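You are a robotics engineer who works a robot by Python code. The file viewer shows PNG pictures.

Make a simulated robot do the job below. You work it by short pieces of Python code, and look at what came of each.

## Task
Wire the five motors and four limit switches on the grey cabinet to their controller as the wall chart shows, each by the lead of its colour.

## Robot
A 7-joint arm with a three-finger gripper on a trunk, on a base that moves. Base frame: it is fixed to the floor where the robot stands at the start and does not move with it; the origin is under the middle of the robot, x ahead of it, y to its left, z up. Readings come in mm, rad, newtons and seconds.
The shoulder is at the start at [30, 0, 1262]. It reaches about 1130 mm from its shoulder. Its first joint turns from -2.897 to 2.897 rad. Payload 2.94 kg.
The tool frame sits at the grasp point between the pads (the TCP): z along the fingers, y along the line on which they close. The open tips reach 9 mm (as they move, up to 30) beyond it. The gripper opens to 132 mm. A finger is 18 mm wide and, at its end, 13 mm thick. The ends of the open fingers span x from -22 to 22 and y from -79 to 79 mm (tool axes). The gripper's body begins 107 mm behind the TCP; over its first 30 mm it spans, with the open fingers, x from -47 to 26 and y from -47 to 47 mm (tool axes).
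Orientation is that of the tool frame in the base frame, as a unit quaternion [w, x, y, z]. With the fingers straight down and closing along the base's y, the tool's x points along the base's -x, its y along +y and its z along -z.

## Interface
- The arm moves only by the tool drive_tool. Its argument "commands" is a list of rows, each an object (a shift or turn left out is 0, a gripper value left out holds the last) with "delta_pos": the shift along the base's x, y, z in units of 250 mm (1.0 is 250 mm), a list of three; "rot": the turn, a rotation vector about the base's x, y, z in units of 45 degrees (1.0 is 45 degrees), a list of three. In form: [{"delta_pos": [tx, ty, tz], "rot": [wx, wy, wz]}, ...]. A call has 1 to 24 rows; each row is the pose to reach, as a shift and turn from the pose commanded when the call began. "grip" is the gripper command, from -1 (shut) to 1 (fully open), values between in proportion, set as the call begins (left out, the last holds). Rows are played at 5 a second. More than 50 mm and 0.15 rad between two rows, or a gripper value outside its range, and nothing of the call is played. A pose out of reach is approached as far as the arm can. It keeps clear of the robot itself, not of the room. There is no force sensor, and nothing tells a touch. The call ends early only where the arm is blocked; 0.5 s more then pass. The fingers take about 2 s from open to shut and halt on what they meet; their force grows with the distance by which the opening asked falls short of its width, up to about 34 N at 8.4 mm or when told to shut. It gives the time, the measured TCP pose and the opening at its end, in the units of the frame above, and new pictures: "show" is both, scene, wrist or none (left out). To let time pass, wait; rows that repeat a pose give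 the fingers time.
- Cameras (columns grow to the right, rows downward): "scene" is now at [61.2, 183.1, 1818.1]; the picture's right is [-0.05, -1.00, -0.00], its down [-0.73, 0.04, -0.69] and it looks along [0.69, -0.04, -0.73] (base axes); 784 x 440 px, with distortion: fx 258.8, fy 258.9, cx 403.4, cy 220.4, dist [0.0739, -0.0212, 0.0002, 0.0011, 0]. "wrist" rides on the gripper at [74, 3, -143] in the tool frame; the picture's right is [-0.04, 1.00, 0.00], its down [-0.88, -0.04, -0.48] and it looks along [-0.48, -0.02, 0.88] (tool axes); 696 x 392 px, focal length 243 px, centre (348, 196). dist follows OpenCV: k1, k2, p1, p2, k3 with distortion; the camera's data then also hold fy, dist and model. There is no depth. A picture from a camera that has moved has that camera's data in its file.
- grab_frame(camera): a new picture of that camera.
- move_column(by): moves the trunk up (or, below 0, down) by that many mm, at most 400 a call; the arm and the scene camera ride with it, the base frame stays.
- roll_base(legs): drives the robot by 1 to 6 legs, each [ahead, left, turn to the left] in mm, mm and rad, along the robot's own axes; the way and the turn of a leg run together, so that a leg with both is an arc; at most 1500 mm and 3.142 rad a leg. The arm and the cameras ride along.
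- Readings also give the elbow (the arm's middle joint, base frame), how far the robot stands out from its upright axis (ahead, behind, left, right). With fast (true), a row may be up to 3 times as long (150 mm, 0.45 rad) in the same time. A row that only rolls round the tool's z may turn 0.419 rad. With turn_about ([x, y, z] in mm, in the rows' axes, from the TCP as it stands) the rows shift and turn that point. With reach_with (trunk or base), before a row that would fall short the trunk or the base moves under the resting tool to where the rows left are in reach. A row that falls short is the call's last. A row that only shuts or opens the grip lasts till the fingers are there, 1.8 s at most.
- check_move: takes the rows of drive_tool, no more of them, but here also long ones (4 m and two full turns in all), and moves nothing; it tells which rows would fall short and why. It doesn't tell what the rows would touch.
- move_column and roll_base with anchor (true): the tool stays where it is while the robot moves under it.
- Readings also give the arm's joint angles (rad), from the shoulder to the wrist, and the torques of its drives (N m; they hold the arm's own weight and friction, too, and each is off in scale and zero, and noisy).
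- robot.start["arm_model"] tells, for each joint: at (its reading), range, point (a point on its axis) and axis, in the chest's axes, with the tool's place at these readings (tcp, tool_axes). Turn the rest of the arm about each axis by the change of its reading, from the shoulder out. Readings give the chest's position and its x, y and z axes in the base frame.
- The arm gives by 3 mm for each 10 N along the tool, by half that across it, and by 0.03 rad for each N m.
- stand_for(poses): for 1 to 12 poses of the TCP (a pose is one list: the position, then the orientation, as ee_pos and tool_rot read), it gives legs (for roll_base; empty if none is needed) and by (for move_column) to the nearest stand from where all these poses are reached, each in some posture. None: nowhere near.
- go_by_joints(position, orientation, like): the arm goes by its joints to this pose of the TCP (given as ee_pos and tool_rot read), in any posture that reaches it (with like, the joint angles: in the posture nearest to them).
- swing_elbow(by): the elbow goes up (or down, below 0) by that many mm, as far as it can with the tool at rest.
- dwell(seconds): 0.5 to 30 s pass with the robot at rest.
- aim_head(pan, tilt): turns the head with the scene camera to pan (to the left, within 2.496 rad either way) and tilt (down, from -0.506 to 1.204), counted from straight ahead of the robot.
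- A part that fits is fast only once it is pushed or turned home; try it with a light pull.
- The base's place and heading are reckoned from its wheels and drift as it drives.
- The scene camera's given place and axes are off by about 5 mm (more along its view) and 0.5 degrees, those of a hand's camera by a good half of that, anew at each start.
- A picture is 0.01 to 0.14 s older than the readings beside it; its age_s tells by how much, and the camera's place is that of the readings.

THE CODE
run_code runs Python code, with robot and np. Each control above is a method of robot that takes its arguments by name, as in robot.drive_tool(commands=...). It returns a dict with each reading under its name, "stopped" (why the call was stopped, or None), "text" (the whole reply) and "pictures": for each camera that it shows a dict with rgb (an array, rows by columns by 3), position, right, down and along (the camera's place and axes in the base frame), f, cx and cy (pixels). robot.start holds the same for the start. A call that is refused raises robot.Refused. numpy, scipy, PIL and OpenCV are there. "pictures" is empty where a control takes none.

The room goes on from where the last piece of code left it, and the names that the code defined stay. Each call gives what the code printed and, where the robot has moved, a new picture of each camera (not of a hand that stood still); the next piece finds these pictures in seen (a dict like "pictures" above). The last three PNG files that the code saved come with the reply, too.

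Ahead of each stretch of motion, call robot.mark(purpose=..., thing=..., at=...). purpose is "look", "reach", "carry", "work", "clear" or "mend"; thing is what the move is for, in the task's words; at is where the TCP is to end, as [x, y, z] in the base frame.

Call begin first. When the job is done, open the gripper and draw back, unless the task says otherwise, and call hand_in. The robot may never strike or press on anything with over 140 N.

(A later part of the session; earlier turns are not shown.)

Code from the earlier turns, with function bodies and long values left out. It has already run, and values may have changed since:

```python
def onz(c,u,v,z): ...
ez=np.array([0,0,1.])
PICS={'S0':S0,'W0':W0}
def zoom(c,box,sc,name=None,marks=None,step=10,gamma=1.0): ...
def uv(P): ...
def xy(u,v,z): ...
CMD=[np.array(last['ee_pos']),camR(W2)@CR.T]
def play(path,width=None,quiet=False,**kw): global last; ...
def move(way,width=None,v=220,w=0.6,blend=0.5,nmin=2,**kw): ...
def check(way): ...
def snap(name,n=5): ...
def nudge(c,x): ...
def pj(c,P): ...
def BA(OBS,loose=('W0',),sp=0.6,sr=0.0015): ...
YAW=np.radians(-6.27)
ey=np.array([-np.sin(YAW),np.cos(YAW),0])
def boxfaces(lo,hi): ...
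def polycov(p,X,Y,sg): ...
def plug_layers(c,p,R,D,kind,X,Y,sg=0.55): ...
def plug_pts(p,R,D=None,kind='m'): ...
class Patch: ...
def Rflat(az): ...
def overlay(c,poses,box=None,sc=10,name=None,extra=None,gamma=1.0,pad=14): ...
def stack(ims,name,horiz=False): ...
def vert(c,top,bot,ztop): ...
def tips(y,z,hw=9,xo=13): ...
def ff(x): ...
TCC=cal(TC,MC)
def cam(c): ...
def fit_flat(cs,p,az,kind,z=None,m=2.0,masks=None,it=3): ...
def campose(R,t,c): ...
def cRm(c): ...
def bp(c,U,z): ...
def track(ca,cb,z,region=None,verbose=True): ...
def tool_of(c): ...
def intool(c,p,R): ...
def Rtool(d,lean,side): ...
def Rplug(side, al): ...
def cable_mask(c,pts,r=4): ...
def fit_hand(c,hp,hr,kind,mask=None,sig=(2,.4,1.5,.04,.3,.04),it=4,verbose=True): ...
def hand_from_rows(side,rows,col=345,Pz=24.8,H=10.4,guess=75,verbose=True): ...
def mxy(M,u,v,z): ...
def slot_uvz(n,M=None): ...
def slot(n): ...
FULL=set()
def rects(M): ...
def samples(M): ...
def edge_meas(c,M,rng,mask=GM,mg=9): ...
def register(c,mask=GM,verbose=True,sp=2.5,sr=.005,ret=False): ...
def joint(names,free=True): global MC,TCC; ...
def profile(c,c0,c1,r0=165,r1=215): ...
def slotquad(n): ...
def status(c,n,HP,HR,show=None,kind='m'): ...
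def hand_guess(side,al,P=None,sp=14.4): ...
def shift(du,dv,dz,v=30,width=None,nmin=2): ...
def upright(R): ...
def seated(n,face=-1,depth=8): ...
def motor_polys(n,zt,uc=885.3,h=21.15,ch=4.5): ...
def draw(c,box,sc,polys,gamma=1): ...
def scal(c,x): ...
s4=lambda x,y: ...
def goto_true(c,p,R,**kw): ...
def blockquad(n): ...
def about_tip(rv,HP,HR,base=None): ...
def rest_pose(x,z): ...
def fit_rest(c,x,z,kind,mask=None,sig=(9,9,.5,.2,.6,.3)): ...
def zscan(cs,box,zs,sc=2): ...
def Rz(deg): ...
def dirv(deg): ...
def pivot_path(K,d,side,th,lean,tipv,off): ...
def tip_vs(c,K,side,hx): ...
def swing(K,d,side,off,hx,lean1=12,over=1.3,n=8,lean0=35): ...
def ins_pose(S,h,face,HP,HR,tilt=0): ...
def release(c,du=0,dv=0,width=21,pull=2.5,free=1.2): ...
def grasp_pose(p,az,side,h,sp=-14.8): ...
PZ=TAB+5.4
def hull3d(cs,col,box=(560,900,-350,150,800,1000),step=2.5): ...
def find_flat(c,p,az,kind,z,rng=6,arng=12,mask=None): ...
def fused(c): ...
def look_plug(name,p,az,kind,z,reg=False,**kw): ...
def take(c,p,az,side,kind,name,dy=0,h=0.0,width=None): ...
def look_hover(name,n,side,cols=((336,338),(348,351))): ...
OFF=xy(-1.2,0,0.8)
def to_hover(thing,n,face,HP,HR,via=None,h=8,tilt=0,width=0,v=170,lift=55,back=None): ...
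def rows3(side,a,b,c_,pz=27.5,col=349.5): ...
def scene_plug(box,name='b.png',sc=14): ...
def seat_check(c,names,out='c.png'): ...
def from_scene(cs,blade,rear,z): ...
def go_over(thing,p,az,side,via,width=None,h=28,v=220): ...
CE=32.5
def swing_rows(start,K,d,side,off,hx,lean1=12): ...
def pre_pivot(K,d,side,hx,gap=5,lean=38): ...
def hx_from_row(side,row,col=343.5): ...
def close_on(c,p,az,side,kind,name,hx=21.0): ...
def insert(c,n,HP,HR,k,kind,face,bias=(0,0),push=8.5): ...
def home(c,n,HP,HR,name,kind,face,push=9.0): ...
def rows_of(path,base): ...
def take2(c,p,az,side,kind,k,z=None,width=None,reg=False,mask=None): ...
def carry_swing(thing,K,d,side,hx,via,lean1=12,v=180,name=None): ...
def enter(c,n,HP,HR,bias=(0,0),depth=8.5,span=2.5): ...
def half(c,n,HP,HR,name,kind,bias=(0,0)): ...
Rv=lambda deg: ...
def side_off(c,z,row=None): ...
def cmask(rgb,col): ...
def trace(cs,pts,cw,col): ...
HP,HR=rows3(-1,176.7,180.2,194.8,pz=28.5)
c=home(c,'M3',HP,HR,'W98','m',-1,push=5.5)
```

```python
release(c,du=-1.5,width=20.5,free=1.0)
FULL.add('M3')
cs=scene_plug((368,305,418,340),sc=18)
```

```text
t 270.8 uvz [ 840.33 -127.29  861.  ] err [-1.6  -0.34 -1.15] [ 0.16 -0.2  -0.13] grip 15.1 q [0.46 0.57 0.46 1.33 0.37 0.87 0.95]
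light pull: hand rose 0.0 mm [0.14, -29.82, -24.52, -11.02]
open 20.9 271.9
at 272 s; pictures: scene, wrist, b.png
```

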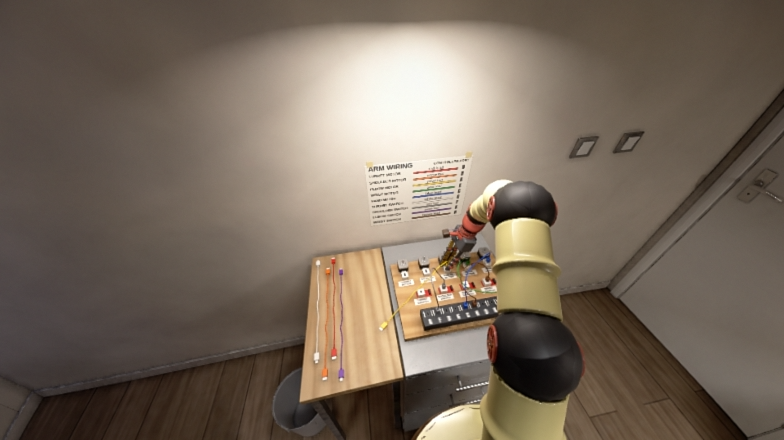

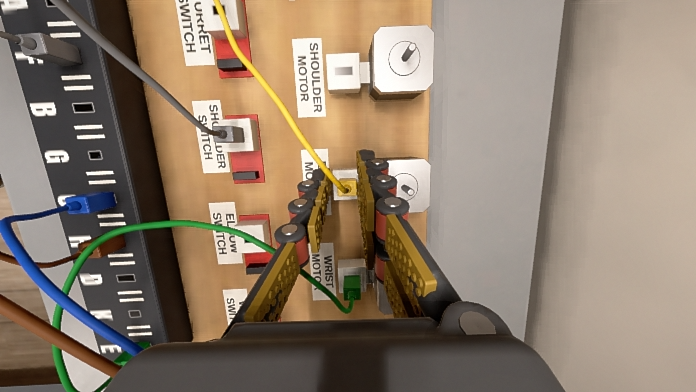

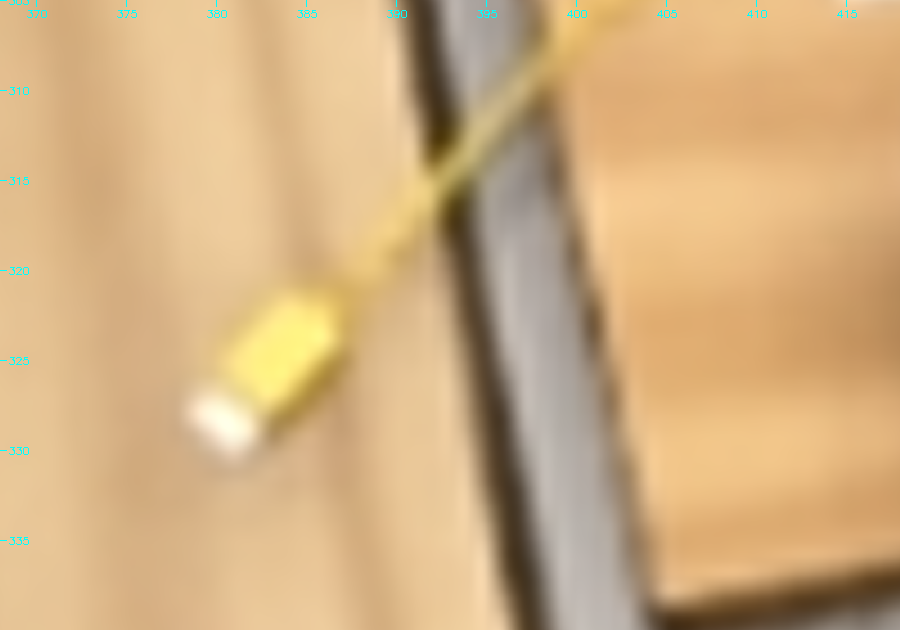

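```python
pg,azg=from_scene(cs,(380.4,328.3),(386,322.3),PZ)
go_over('yellow lead, second plug',pg,azg,1,[(CMD[0]-65*CMD[1][:,2]+xy(-2,8,0),None),(xy(830,70,955),Rv(100))],width=25,h=18)
c,pg,azg=look_plug('W99',pg,azg,'m',PZ)
```

```text
[661.79 176.09 782.9 ] 125.9422177434101
every row is in reach
t 275.6 uvz [671.21 160.26 828.3 ] err [-3.08  1.42  1.  ] [-0.1   0.05 -0.19] grip 24.8 q [-0.18  0.23  0.66  1.78 -0.    0.47  1.24]
plug [660.21 173.41 782.9 ] az 126.7 in tool [18.47 -1.44 45.14] true-cmd [-2.12  0.5   0.77]
at 276 s; pictures: scene, wrist, a.png
```

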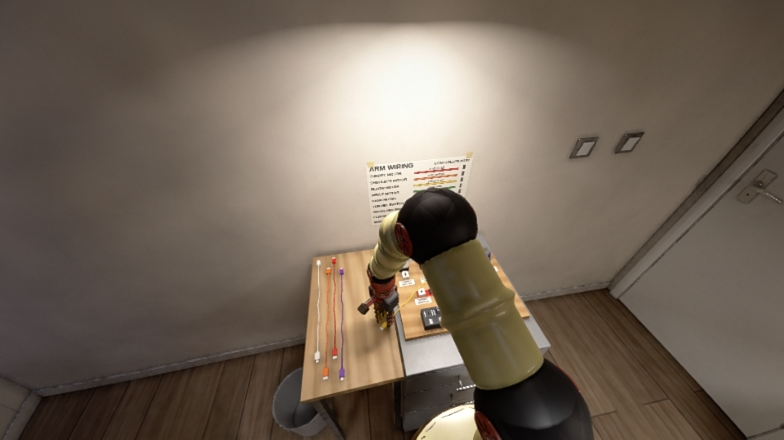

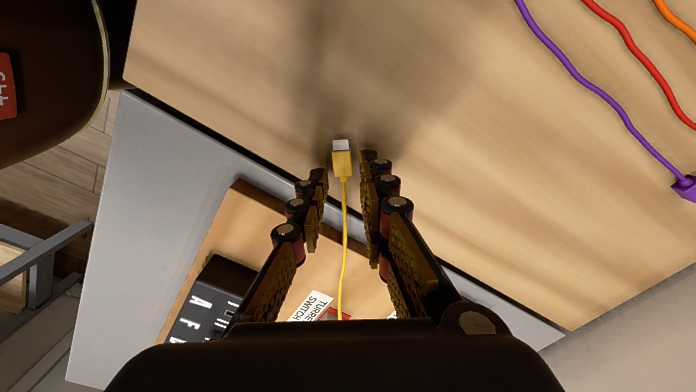

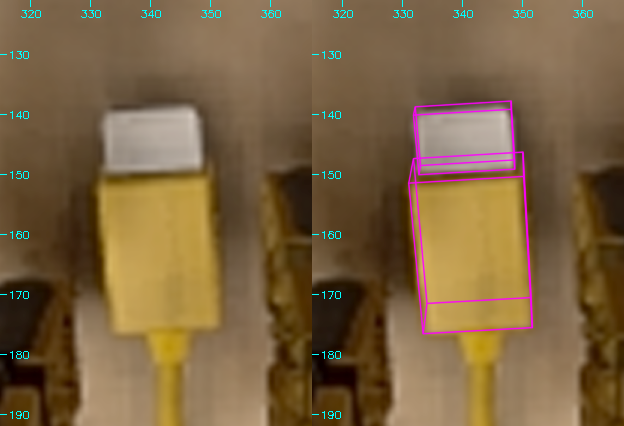

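```python
hx=take2(c,pg,azg,1,'m',100)
```

```text
low look [659.13 174.73 782.9 ] az 126.8 [22.14 -0.68 29.41]
last step [-1.29  0.42 -3.34]
t 279.0 uvz [671.56 157.99 810.7 ] err [-2.04  1.49  2.5 ] [-0.17  0.32 -0.11] grip 15.0 q [-0.17  0.26  0.68  1.77  0.    0.43  1.2 ]
edges col 343.5: 153.9(83) 155.6(78)
hx 21.1 [0.4, -21.08, -20.78, -8.82]
at 279 s; pictures: scene, wrist, a.png
```

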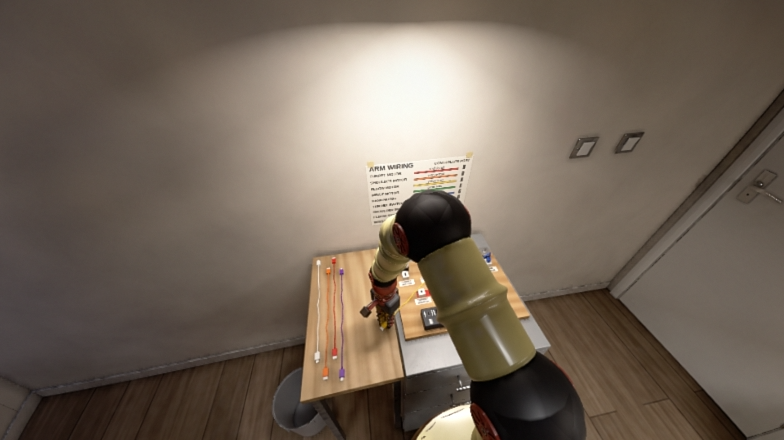

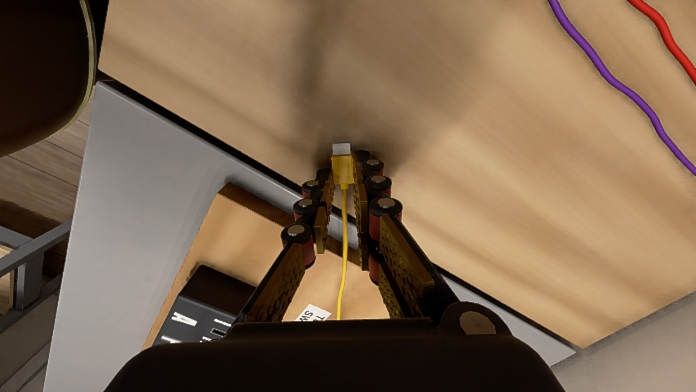

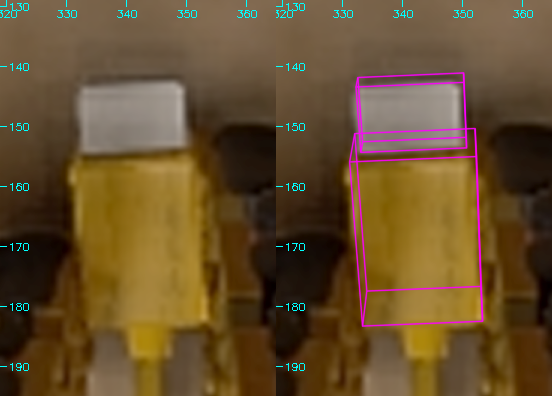

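```python
carry_swing('yellow lead, second plug',xy(646,CE,828.9),-ey,1,hx,[(CMD[0]+xy(2,-3,30),None),(xy(660,115,885),Rv(205))],lean1=8,name='W102')
```

```text
every row is in reach
t 286.7 uvz [645.78  38.26 878.5 ] err [-1.42  1.68  1.  ] [-0.04 -0.05  0.01] grip 15.0 q [ 0.17 -0.1   0.91  1.75  0.25  0.6  -1.84]
edges col 337.0: 157.5(65) 170.4(50) 171.8(35) 184.5(131) 185.8(26)
edges col 349.5: 157.4(56) 158.7(15) 169.5(25) 183.6(85)
at 287 s; pictures: scene, wrist, a.png
```

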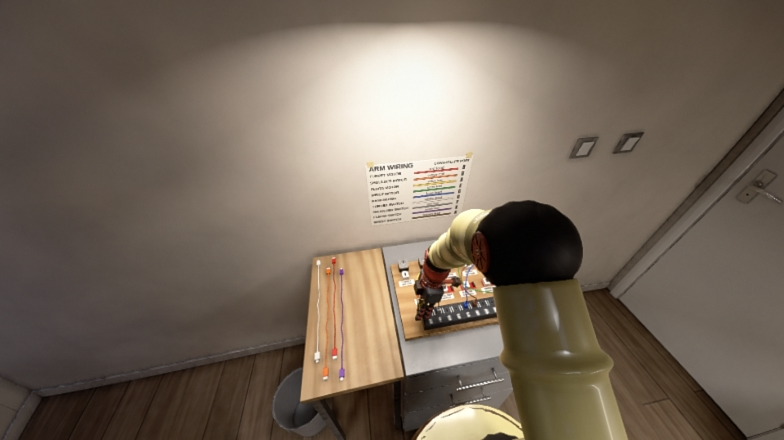

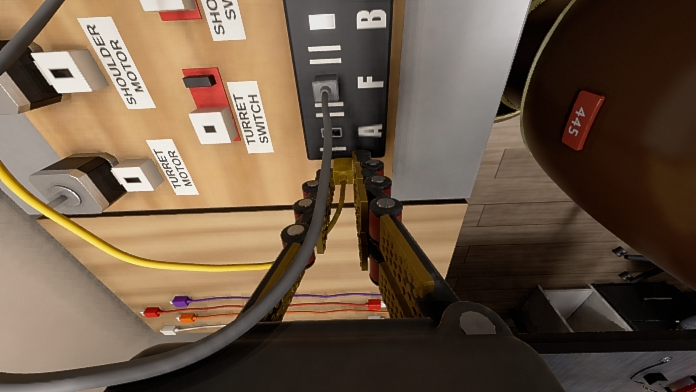

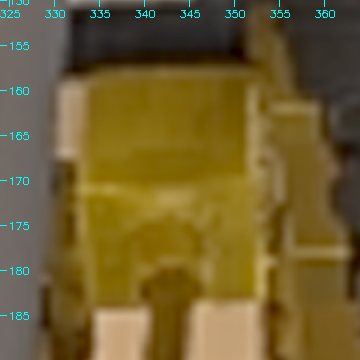

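```python
HP,HR=rows3(1,157.4,170.0,183.6,pz=30)
g,Rg=ins_pose(slot('A'),8,-1,HP,HR,0); print(uv(g),Rg)
g=g-OFF; robot.mark(purpose='carry',thing='yellow lead, plug to port A',at=(g-16*ez).tolist())
way=[(CMD[0]+xy(1,4,26),None),(g+12*ez,Rg),(g,Rg)]; check(way); move(way,v=90,w=.6,width=0)
c=look_hover('W103','A',1)
```

```text
P x,z, swing [ 4.46 29.51 83.41] res [ 0.73  1.69 -2.55 -0.7  -0.35] tip [ 7.03  0.   51.76]
[654.17  10.99 893.92] [[-0.11 -0.99  0.01]
 [-0.99  0.11  0.11]
 [-0.11  0.   -0.99]]
every row is in reach
t 288.3 uvz [653.54  12.55 893.8 ] err [-1.83  1.56  0.68] [0.07 0.04 0.02] grip 14.9 q [ 0.21 -0.1   0.88  1.74  0.2   0.64 -1.83]
reg n 183 med px 0.15 corr [-0.78 -2.99  0.04] [0.1  0.08 0.06]
edges col 337.0: 151.4(92) 152.7(76) 157.5(61) 170.5(24) 183.0(12) 184.5(150) 185.8(21)
edges col 349.5: 150.9(44) 152.6(41) 157.5(23)
at 288 s; pictures: scene, wrist, a.png
```

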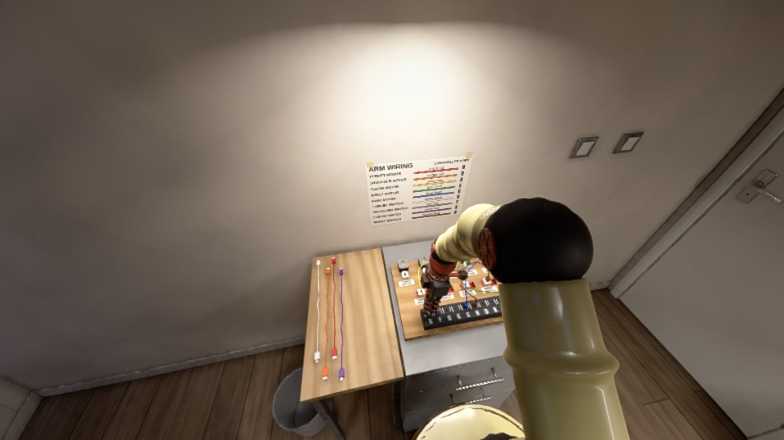

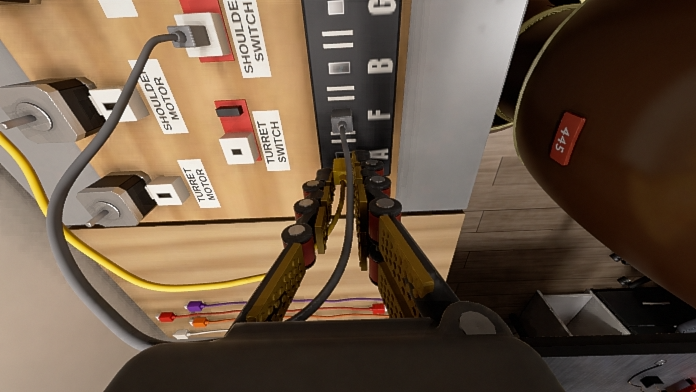

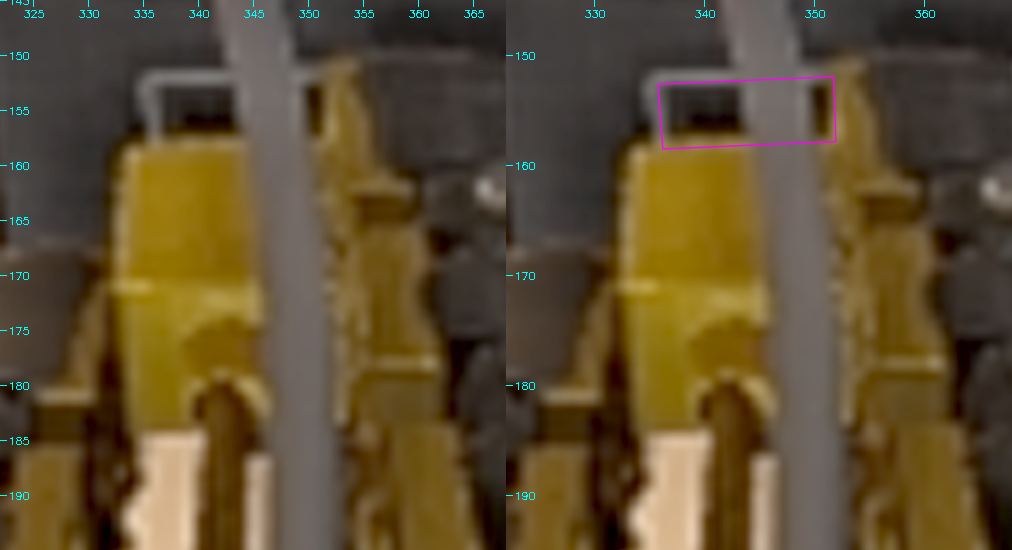

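```python
HP,HR=rows3(1,157.6,170.8,184.4,pz=30,col=337.5)
c=insert(c,'A',HP,HR,104,'m',-1); profile(c,336,338,150,190);
```

```text
P x,z, swing [ 4.44 29.41 81.99] res [ 0.94  2.   -3.08 -0.85 -0.35] tip [ 7.56  0.   51.59]
tip-slot uvz [ 0.41 -0.01  7.25] tilt u,v deg -0.2 -1.3 twist -0.1 tool-cmd [-0.63  0.39 -0.06]
half [2.09, -12.67, -18.97, -8.92]
edges col 349.5: 156.9(38) 169.8(21)
tip-slot uvz [-0.03  0.36 -4.13] tilt u,v deg 0.1 -0.0 twist -0.1 tool-cmd [-0.92  0.78  4.31]
home [1.96, -9.78, -15.25, -7.87]
edges col 349.5: 157.4(33) 170.5(46)
tip-slot uvz [-0.07  0.44 -9.75] tilt u,v deg -0.0 0.1 twist -0.0 tool-cmd [-0.84  0.72  7.19]
edges col 337.0: 150.6(169) 158.0(37) 170.5(41) 183.4(22) 184.6(28) 187.4(187) 188.8(46)
at 291 s; pictures: scene, wrist, a.png
```

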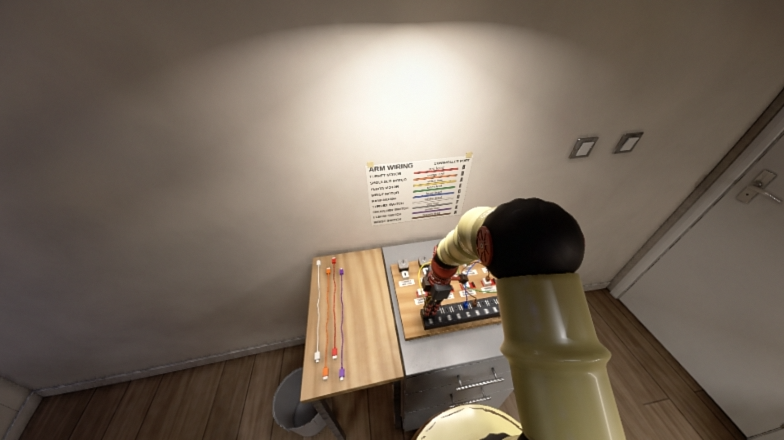

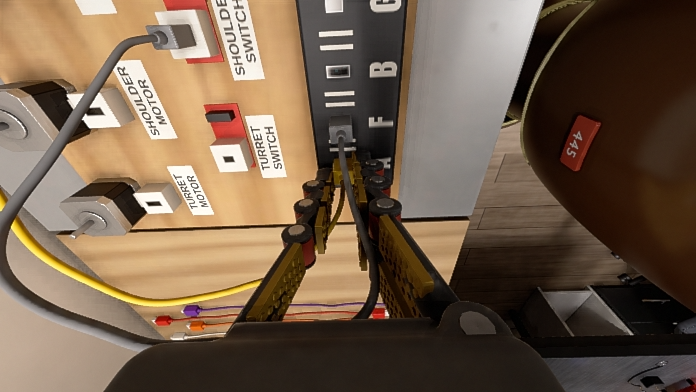

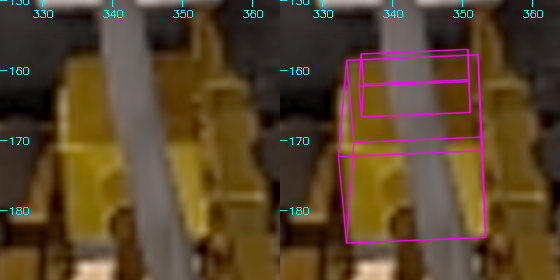

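```python
shift(0,0,-3.5)
c=register(cam(snap('W106')),verbose=False); print(last['joint torques'][:4]); profile(c,336,338,150,190); e,p,R=status(c,'A',HP,HR)
```

```text
t 291.4 uvz [653.63  11.76 877.7 ] err [-1.34  1.91 12.31] [ 0.26 -0.04  0.01] grip 14.9 q [ 0.23 -0.07  0.91  1.72  0.25  0.61 -1.9 ]
[2.77, -7.82, -12.13, -6.85]
edges col 337.0: 150.7(151) 158.3(33) 170.5(44) 183.4(20) 184.5(25) 186.1(28) 187.5(199) 188.8(51)
tip-slot uvz [ 0.01  0.38 -9.83] tilt u,v deg 0.0 0.1 twist -0.0 tool-cmd [-0.81  0.65 10.6 ]
at 291 s; pictures: scene, wrist
```

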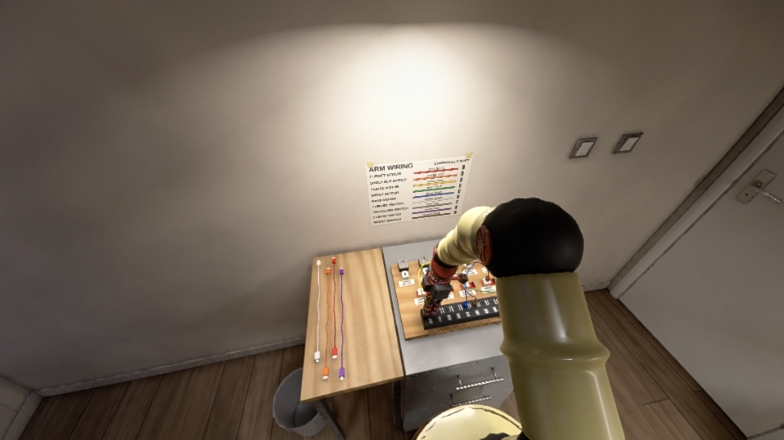

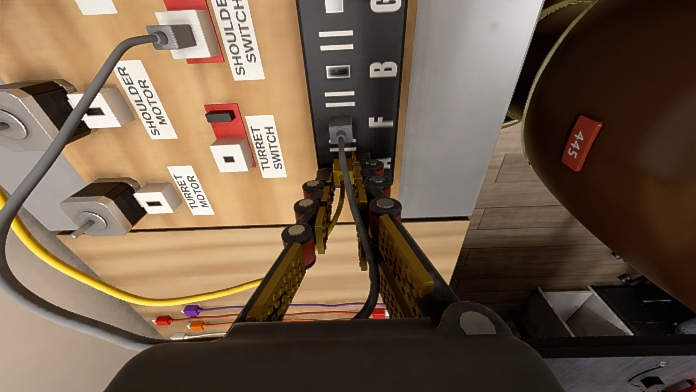

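```python
release(c,width=22,free=0.2)
FULL.add('A')
move([(CMD[0]-100*CMD[1][:,2]+xy(-6,0,0),None)],v=120)
c=register(cam(snap('W107')))
seat_check(c,[('A',-1),('F',-1),('S2',-1),('M3',-1)])
```

```text
t 292.2 uvz [653.62  11.85 877.9 ] err [-1.35  2.01 -0.39] [0.02 0.02 0.02] grip 14.9 q [ 0.23 -0.08  0.91  1.72  0.24  0.61 -1.89]
light pull: hand rose -0.2 mm [1.07, -19.51, -24.44, -11.46]
open 21.6 293.2
t 295.0 uvz [647.39  -2.91 978.  ] err [-1.57  0.91  0.65] [ 0.02 -0.14  0.  ] grip 21.6 q [ 0.26 -0.2   0.78  1.77  0.19  0.82 -1.85]
reg n 231 med px 0.14 corr [-1.11 -2.66 -0.39] [ 0.12  0.02 -0.07]
at 295 s; pictures: scene, wrist, c.png
```

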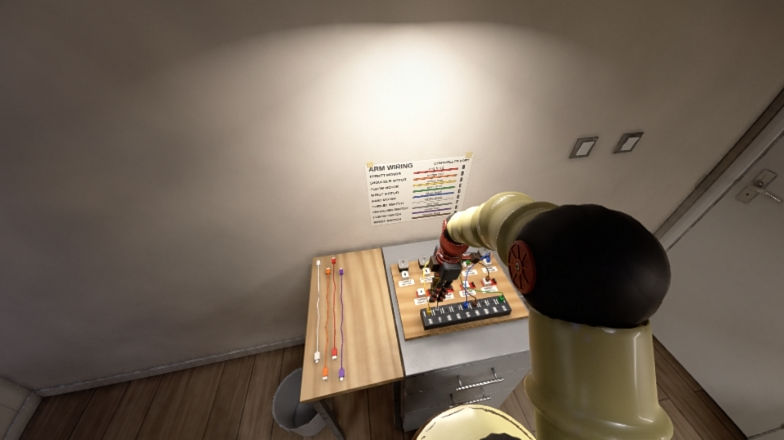

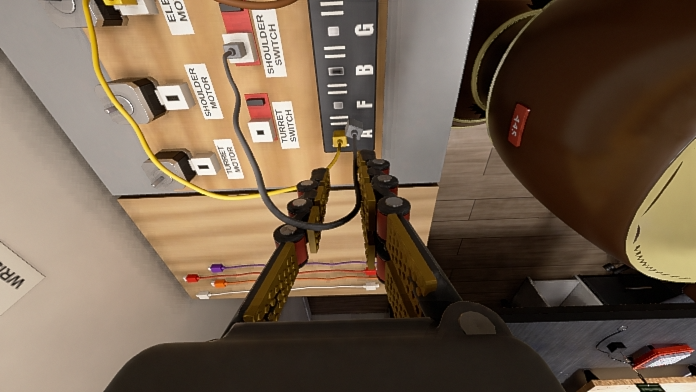

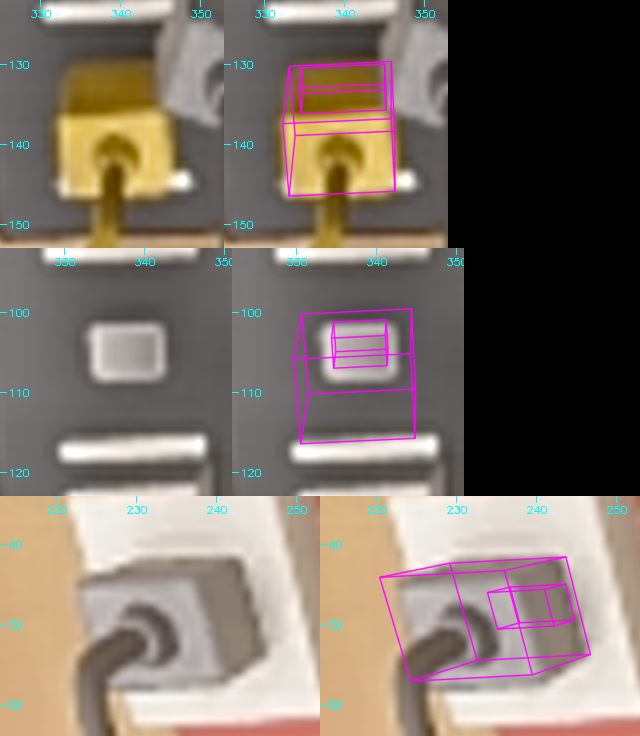

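```python
FULL.discard('F')
zoom(c,(270,110,400,260),7,'a.png',gamma=.55,step=10)
cs=scene_plug((405,255,475,325),sc=13)
zoom(cam(PICS['W106']),(240,110,420,350),4,'c.png',gamma=.55,step=20)
```

```text
at 295 s; pictures: a.png, b.png, c.png
```

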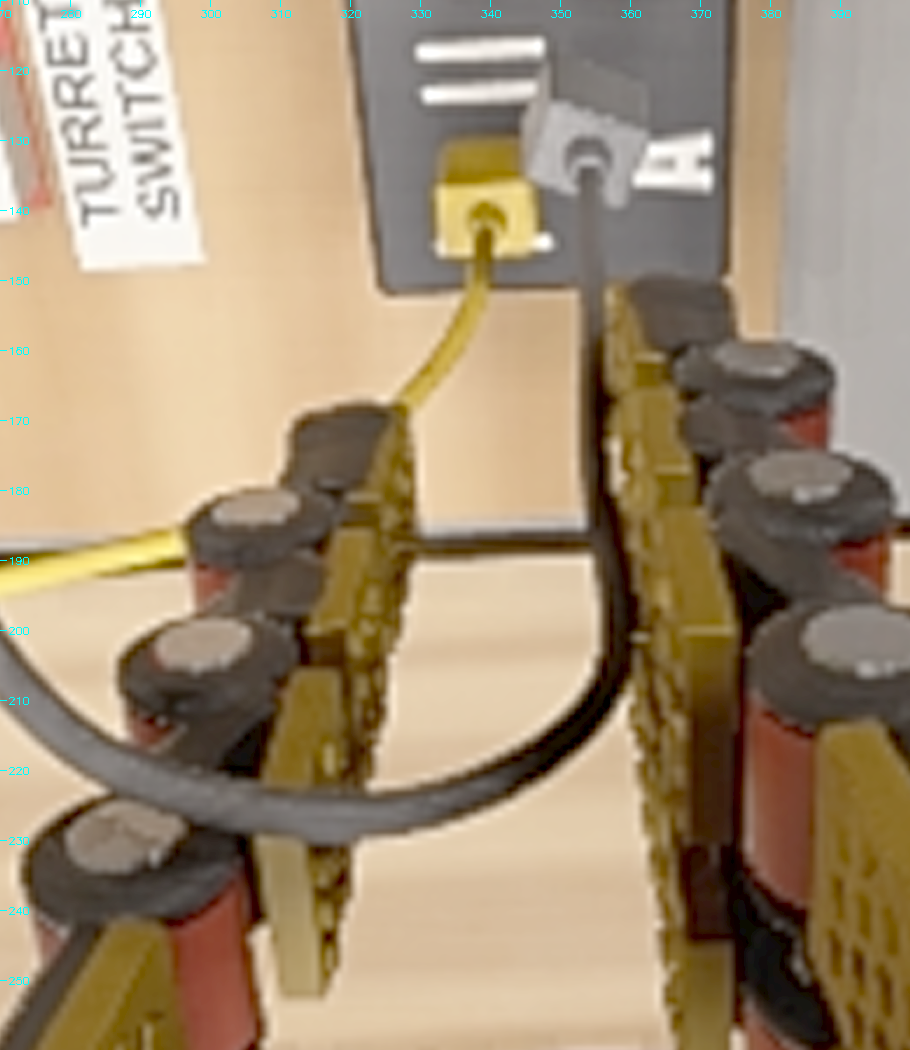

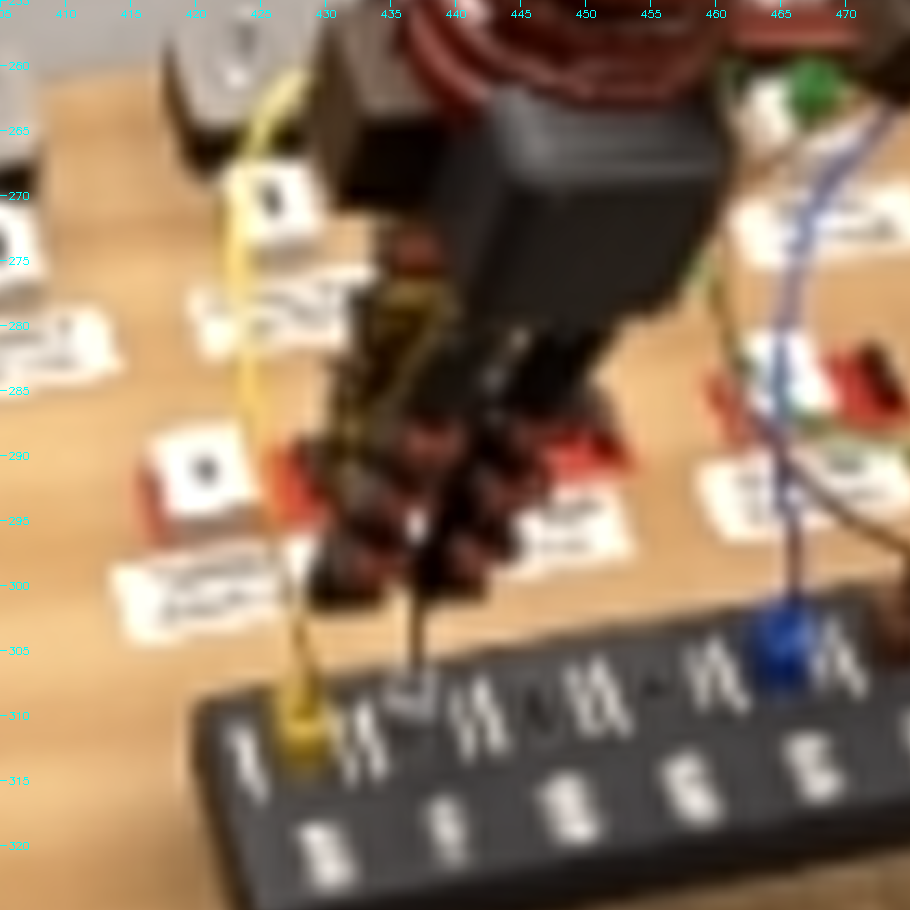

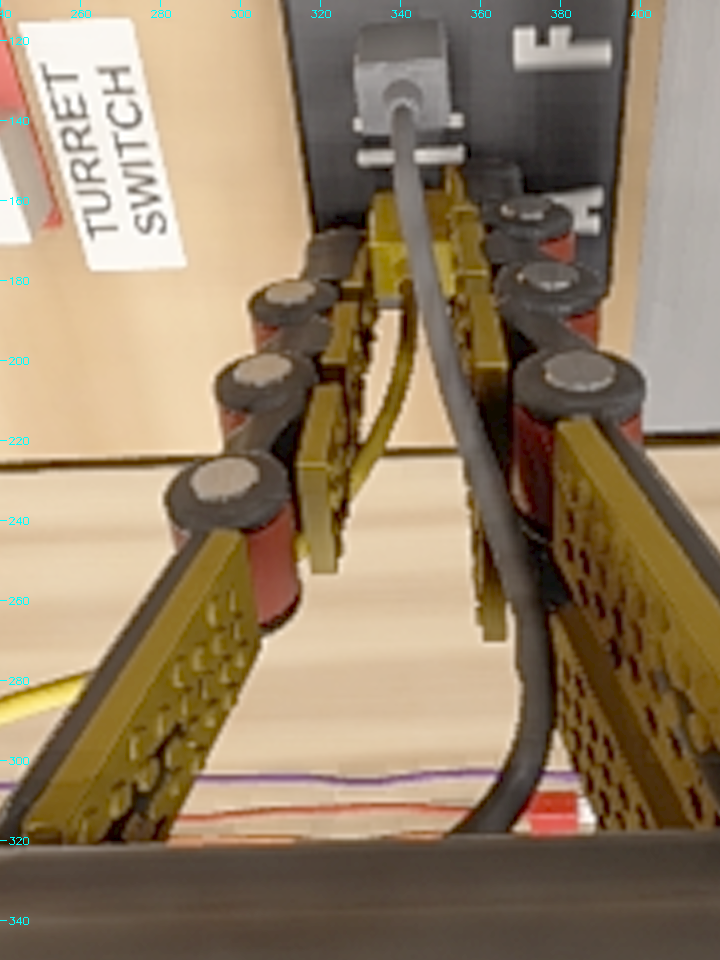

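```python
def rayof(c,px): 
    a=onz(c,*px,800.); d=a-c['position']; return c['position'],d/np.linalg.norm(d)
def tri(obs):
    A=np.zeros((3,3));b=np.zeros(3)
    for c_,px in obs:
        o,d=rayof(c_,px); M=np.eye(3)-np.outer(d,d); A+=M;b+=M@o
    P=np.linalg.solve(A,b); return P,[np.round(pj(c_,P)-px,1) for c_,px in obs]
t,Rt=tool_of(c)
for w_,s_ in[((354,132),(436.5,307.7)),((354.5,150),(437,302.5)),((339.3,141),(428.2,309.8))]:
    P,r_=tri([(c,w_),(cs,s_)]); print(uv(P),r_,'tool',Rt.T@(P-t))
# depth from the cable's apparent thickness
g=c['rgb'].astype(float).mean(2)
print(np.round(g[222:235,312:320].mean(1)))
print(np.round(g[143:148,349:360].mean(0)))
print(np.round(g[130:140,228:246].mean(0)))
for px,wd in[((316,226.5),7.3),((354.3,145),3.7),((237,135),6)]:
    o,d=rayof(c,px)
    for D_ in(3.2,3.6): P=o+d*(243*D_/wd)/(d@c['along']); print(px,D_,uv(P),Rt.T@(P-t))
```

```text
[638.64 -12.58 887.42] [array([-0.6,  0.7]), array([-0.1, -0.7])] tool [20.35  9.63 88.7 ]
[638.62 -10.62 921.31] [array([-0.1,  0. ]), array([-0.3, -0.7])] tool [13.71  9.63 55.41]
[654.61   9.83 854.24] [array([-0.3,  0.3]), array([-0.2, -0.8])] tool [  2.72  -6.28 124.68]
[35. 38. 37. 57. 69. 61. 64. 60. 54. 32. 33. 43. 46.]
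[80. 62. 64. 66. 60. 56. 59. 64. 69. 69. 69.]
[168. 168. 168. 161. 161. 162. 165. 160. 150. 139. 122. 101.  87.  94. 108. 121. 144. 163.]
(316, 226.5) 3.2 [ 658.17  -27.64 1031.91] [ 15.22 -10.04 -56.46]
(316, 226.5) 3.6 [ 660.26  -18.51 1022.13] [  7.53 -12.1  -45.51]
(354.3, 145) 3.2 [638.51 -12.13 914.49] [16.15  9.74 61.96]
(354.3, 145) 3.6 [638.14  -1.07 890.03] [ 8.58 10.15 87.71]
(237, 135) 3.2 [701.98 -53.18 986.01] [ 46.8  -53.85 -14.49]
(237, 135) 3.6 [709.54 -47.25 970.49] [ 43.07 -61.39   1.7 ]
at 295 s; pictures: none, as the robot has not moved
```

```python
trace(cs,[(428.3,306),(427,298),(424.5,290),(423.3,281),(423,272),(425,265),(428,261)],c,'yellow')
print(uv(t),Rt)
hook=t+Rt@np.array([10,-12,-48]); print(uv(hook),np.linalg.norm(hook-slot('S2')-28*ez))
```

```text
yellow (428.3, 306) []
yellow (427, 298) []
yellow (424.5, 290) []
yellow (423.3, 281) [[714, 16, 942]]
yellow (423, 272) [[743, 10, 952]]
yellow (425, 265) [[772, -5, 951]]
yellow (428, 261) [[820, -33, 909], [804, -27, 930]]
[648.22  -4.73 978.1 ] [[-0.11 -0.99  0.02]
 [-0.98  0.11  0.14]
 [-0.14 -0.   -0.99]]
[ 660.15  -21.3  1024.26] 211.1605589893863
at 295 s; pictures: none, as the robot has not moved
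```

```python
h0=uv(hook); p0=CMD[0].copy(); W=lambda u,v,z: p0+xy(u-h0[0],v-h0[1],z-h0[2])
robot.mark(purpose='mend',thing='grey lead, pulled-out plug laid on the board',at=W(650,76,950).tolist())
way=[(W(651,-5,1021),None),(W(650,48,1006),None),(W(650,76,972),None),(W(651,76,950),None)]; check(way); move(way,v=70)
c=register(cam(snap('W108')),verbose=False); zoom(c,(270,90,420,260),6,'a.png',gamma=.6,step=10)
cs=scene_plug((385,265,465,345),sc=11)
```

```text
every row is in reach
t 298.6 uvz [637.46  92.98 905.3 ] err [-2.35 -0.5   2.2 ] [ 0.02 -0.14  0.  ] grip 21.6 q [ 0.04 -0.15  0.87  1.79  0.24  0.62 -1.69]
at 300 s; pictures: scene, wrist, a.png, b.png
```

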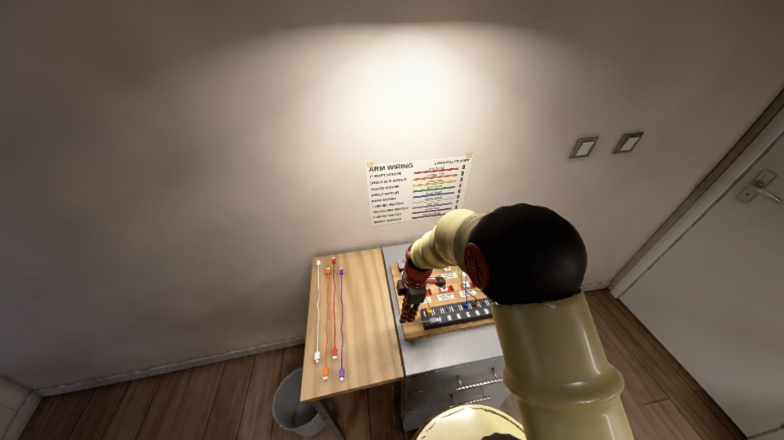

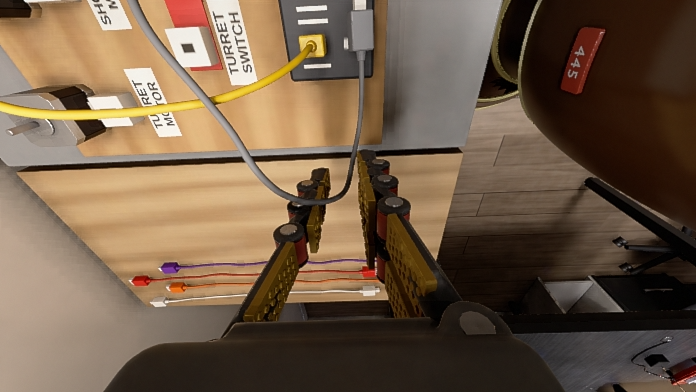

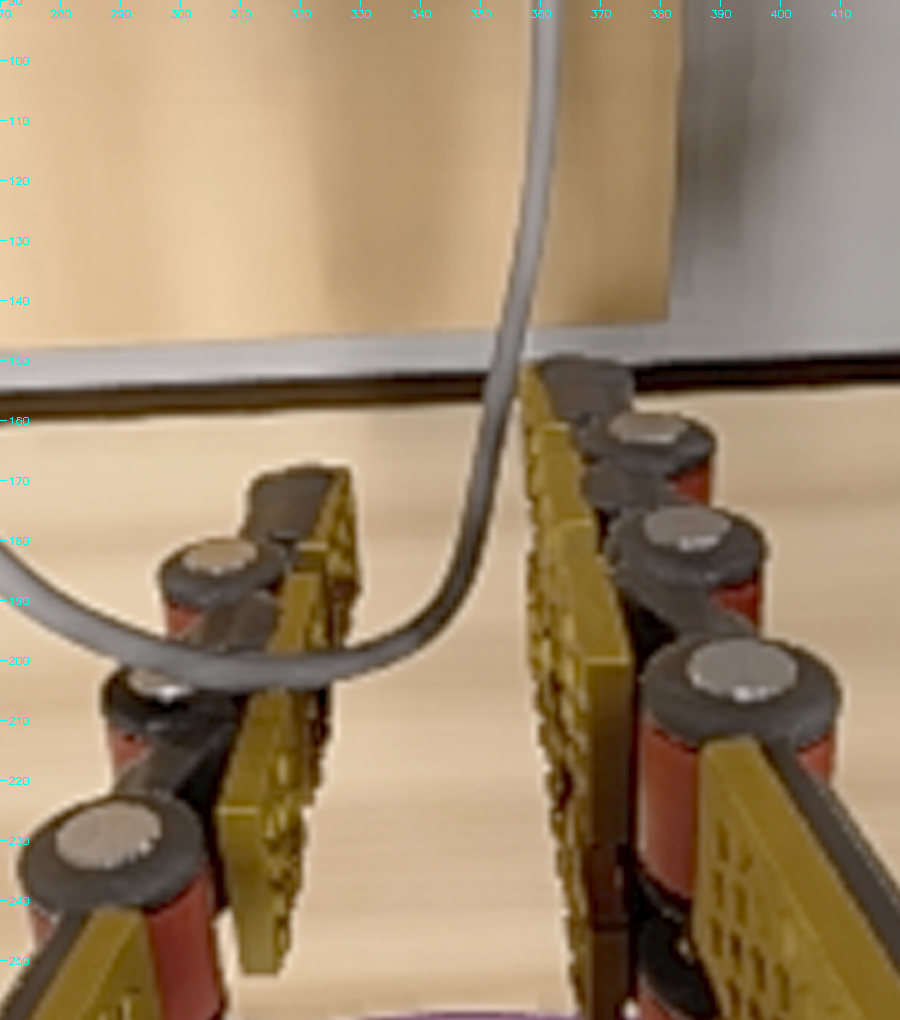

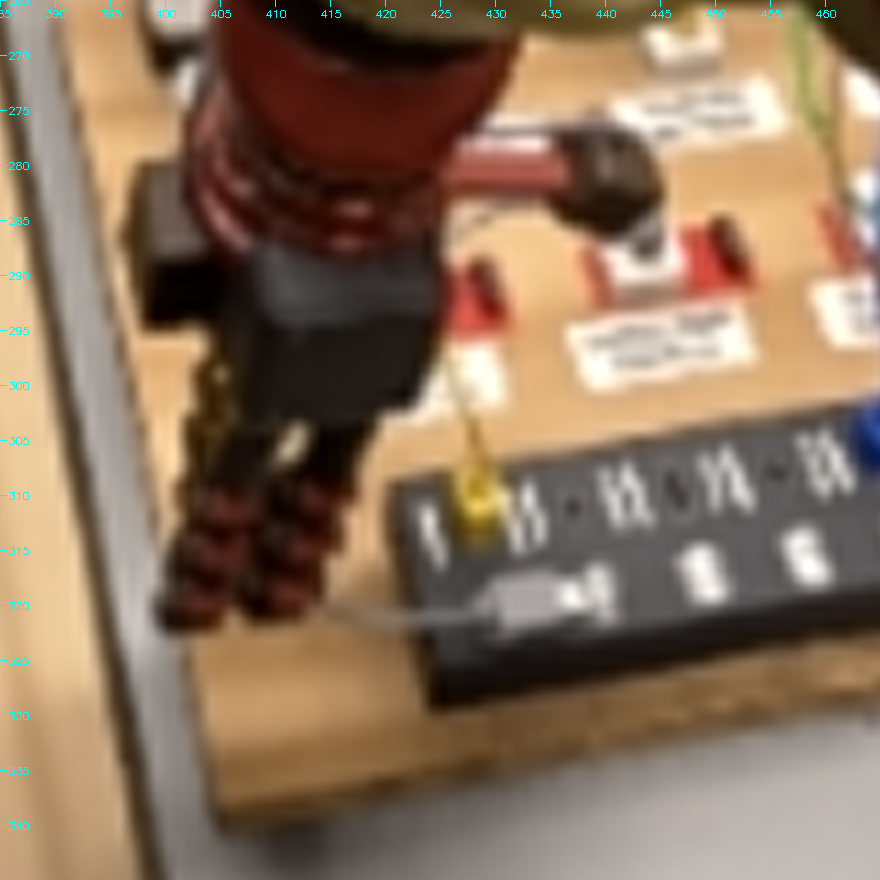

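```python
CZ=833.4+5.4
pg,azg=from_scene(c,(359.5,4),(362,50),CZ)
zoom(c,(290,0,390,90),10,'b.png',gamma=.7,step=10)
print(uv(onz(c,362.3,50,833.4+10.8)),uv(onz(c,362.0,10.5,833.4+10.8)),uv(onz(c,351,30,833.4+10.8)),uv(onz(c,373.5,30,833.4+10.8)))
pg,azg=from_scene(cs,(436.7,319.2),(429.5,320),CZ)
t,Rt=tool_of(c)
for w_,s_ in[((361.5,75),(424,321.3)),((360,120),(416,320.5))]:
    P,r_=tri([(c,w_),(cs,s_)]); print(uv(P),r_,'tool',Rt.T@(P-t))
```

```text
[622.16  -7.01 838.8 ] -87.14601156653957
[620.97  13.97 844.2 ] [620.98  -7.58 844.2 ] [628.3    2.31 844.2 ] [613.52   2.97 844.2 ]
[623.68  -7.43 838.8 ] -92.4805552232314
[622.79  31.68 842.3 ] [array([-1.6,  2.8]), array([ 0.3, -0.9])] tool [68.63 15.27 53.94]
[624.82  60.12 854.52] [array([-1.5,  1.9]), array([ 0.3, -0.8])] tool [38.76 13.26 45.8 ]
at 300 s; pictures: b.png
```

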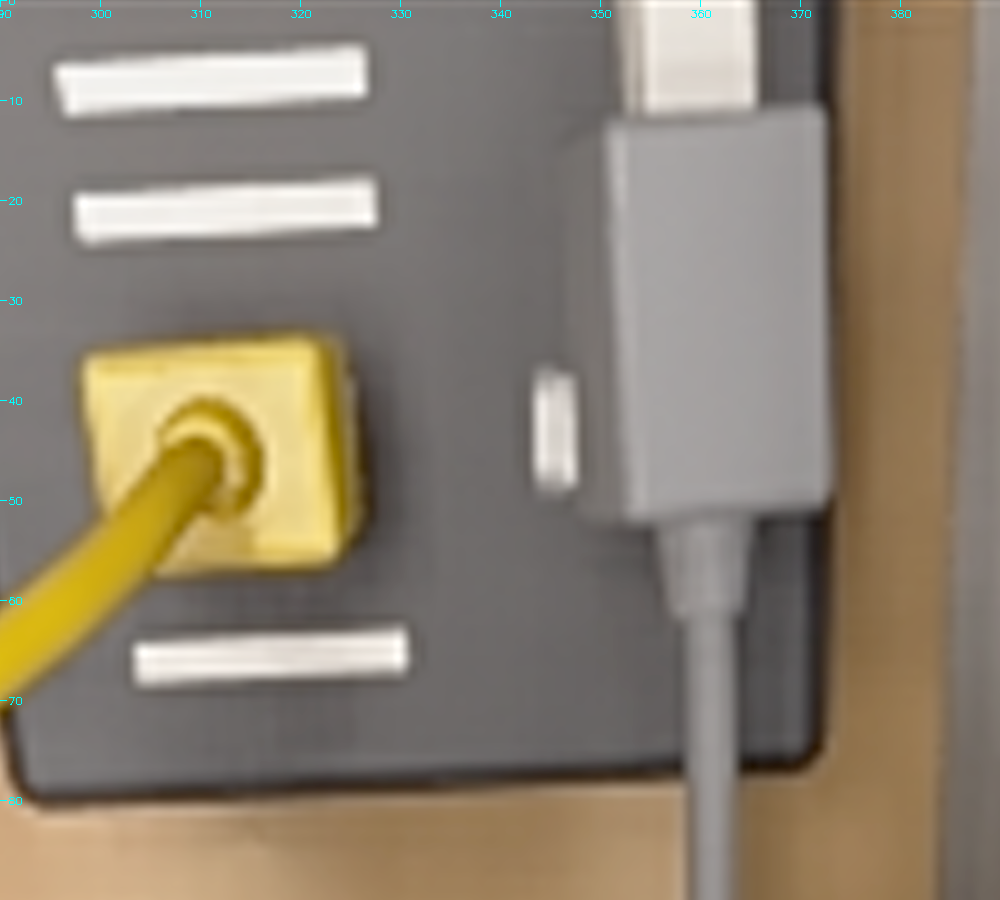

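```python
def onx(px,x):
    d=cRm(TCC)@np.array([(px[0]-TCC['cx'])/TCC['f'],(px[1]-TCC['cy'])/TCC['f'],1]); o=TCC['position']; return o+d*(x-o[0])/d[0]
for nm,px in dict(k1=(306.5,182.8),k1out=(296.5,185),k2=(298.5,202),k2out=(287,206),k3=(286,229),k3out=(273,233),tipout=(311,173),tip=(324,167.5),padtop=(310,224)).items(): print(nm,onx(px,10.5 if nm in('k1','k2','k3') else 9))
print(pj(TCC,onx((306.5,182.8),10.5)))
```

```text
k1 [ 10.5  -23.25   0.03]
k1out [  9.   -30.13   0.46]
k2 [ 10.5  -23.98 -25.33]
k2out [  9.   -30.41 -26.73]
k3 [ 10.5  -25.31 -50.88]
k3out [  9.   -31.54 -51.61]
tipout [  9.   -23.14  20.08]
tip [  9.   -14.47  30.  ]
padtop [  9.   -14.93 -45.29]
[306.5 182.8]
at 300 s; pictures: none, as the robot has not moved
```

```python
pg=xy(621,-7.5,CZ); azg=YAW-np.pi/2
g,Rg=grasp_pose(pg,azg,1,20); print(uv(g))
robot.mark(purpose='mend',thing='grey lead, new grip on its plug',at=grasp_pose(pg,azg,1,0)[0].tolist())
way=[(CMD[0]+xy(-3,10,18),None),(xy(625,95,995),None),(xy(619,14,990),Rg),(g,Rg)]; check(way); move(way,v=150,w=.6,width=20)
c,pg,azg=look_plug('W109',pg,azg,'s',CZ,reg=True)
```

```text
[621.   13.8 885.2]
every row is in reach
t 302.3 uvz [619.43  13.53 886.6 ] err [-1.57 -0.27  1.4 ] [ 0.17 -0.15 -0.05] grip 19.6 q [ 0.14 -0.16  0.88  1.85  0.01  0.57 -1.61]
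reg n 194 med px 0.15 corr [-2.18 -1.94  1.46] [ 0.19  0.14 -0.07]
plug [618.18 -11.02 838.8 ] az -111.6 in tool [23.18  1.03 47.43] true-cmd [-1.7  -1.83  1.12]
at 302 s; pictures: scene, wrist, a.png
```

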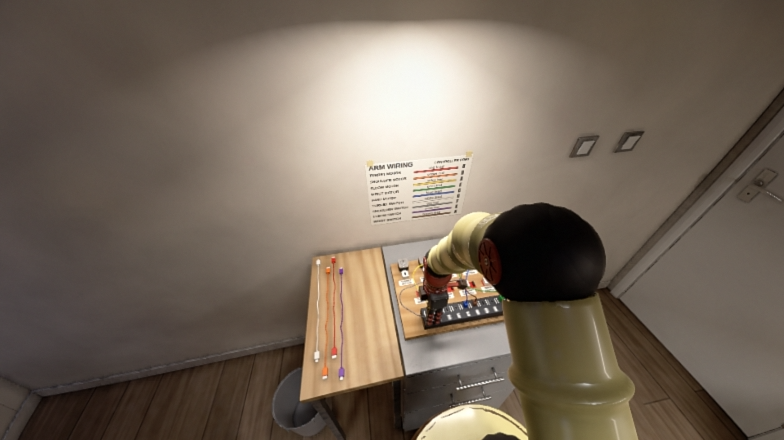

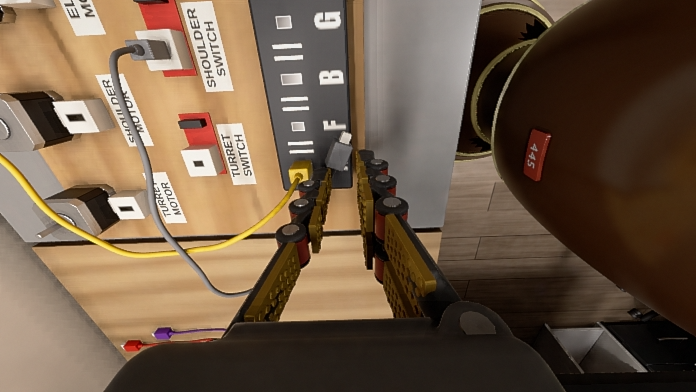

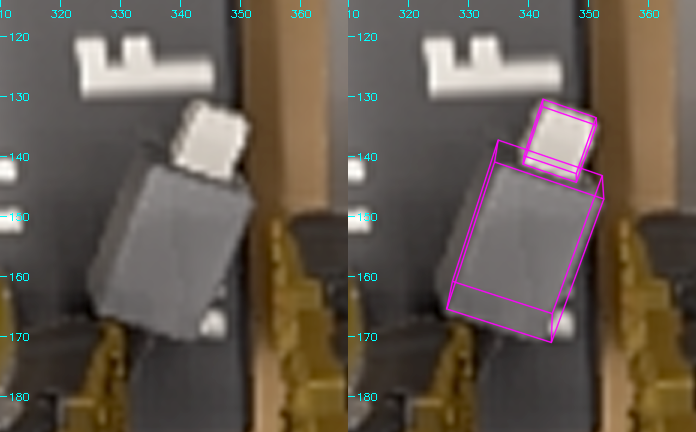

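```python
zoom(c,(280,125,375,200),12,'b.png',gamma=.55,step=5)
t,Rt=tool_of(c); print(uv(t))
for nm,px,z in[('rear-left',(325.7,164.7),844.2),('rear-right',(342.5,170.5),844.2),('front-right',(352,147.5),844.2),('front-left',(335,141.5),844.2),('blade r',(351,134.5),841)]:
    P=onz(c,*px,z); print(nm,uv(P),Rt.T@(P-t))
for dv in(-5.4,5.4): P=slot('A')+xy(-7.5,dv,21.4); print(pj(c,P),Rt.T@(P-t))
```

```text
[619.3   11.97 886.32]
rear-left [633.55   5.47 844.2 ] [  6.67 -14.32  42.07]
rear-right [620.16  11.15 844.2 ] [ 0.99 -0.94 42.11]
front-right [611.66  -7.94 844.2 ] [20.07  7.56 42.06]
front-left [624.68 -13.3  844.2 ] [25.44 -5.46 42.01]
blade r [612.05 -17.37 841.  ] [29.52  7.17 45.22]
[307.59 169.39] [  7.55 -27.43  31.15]
[309.24 182.05] [ -3.25 -27.43  31.19]
at 302 s; pictures: b.png
```

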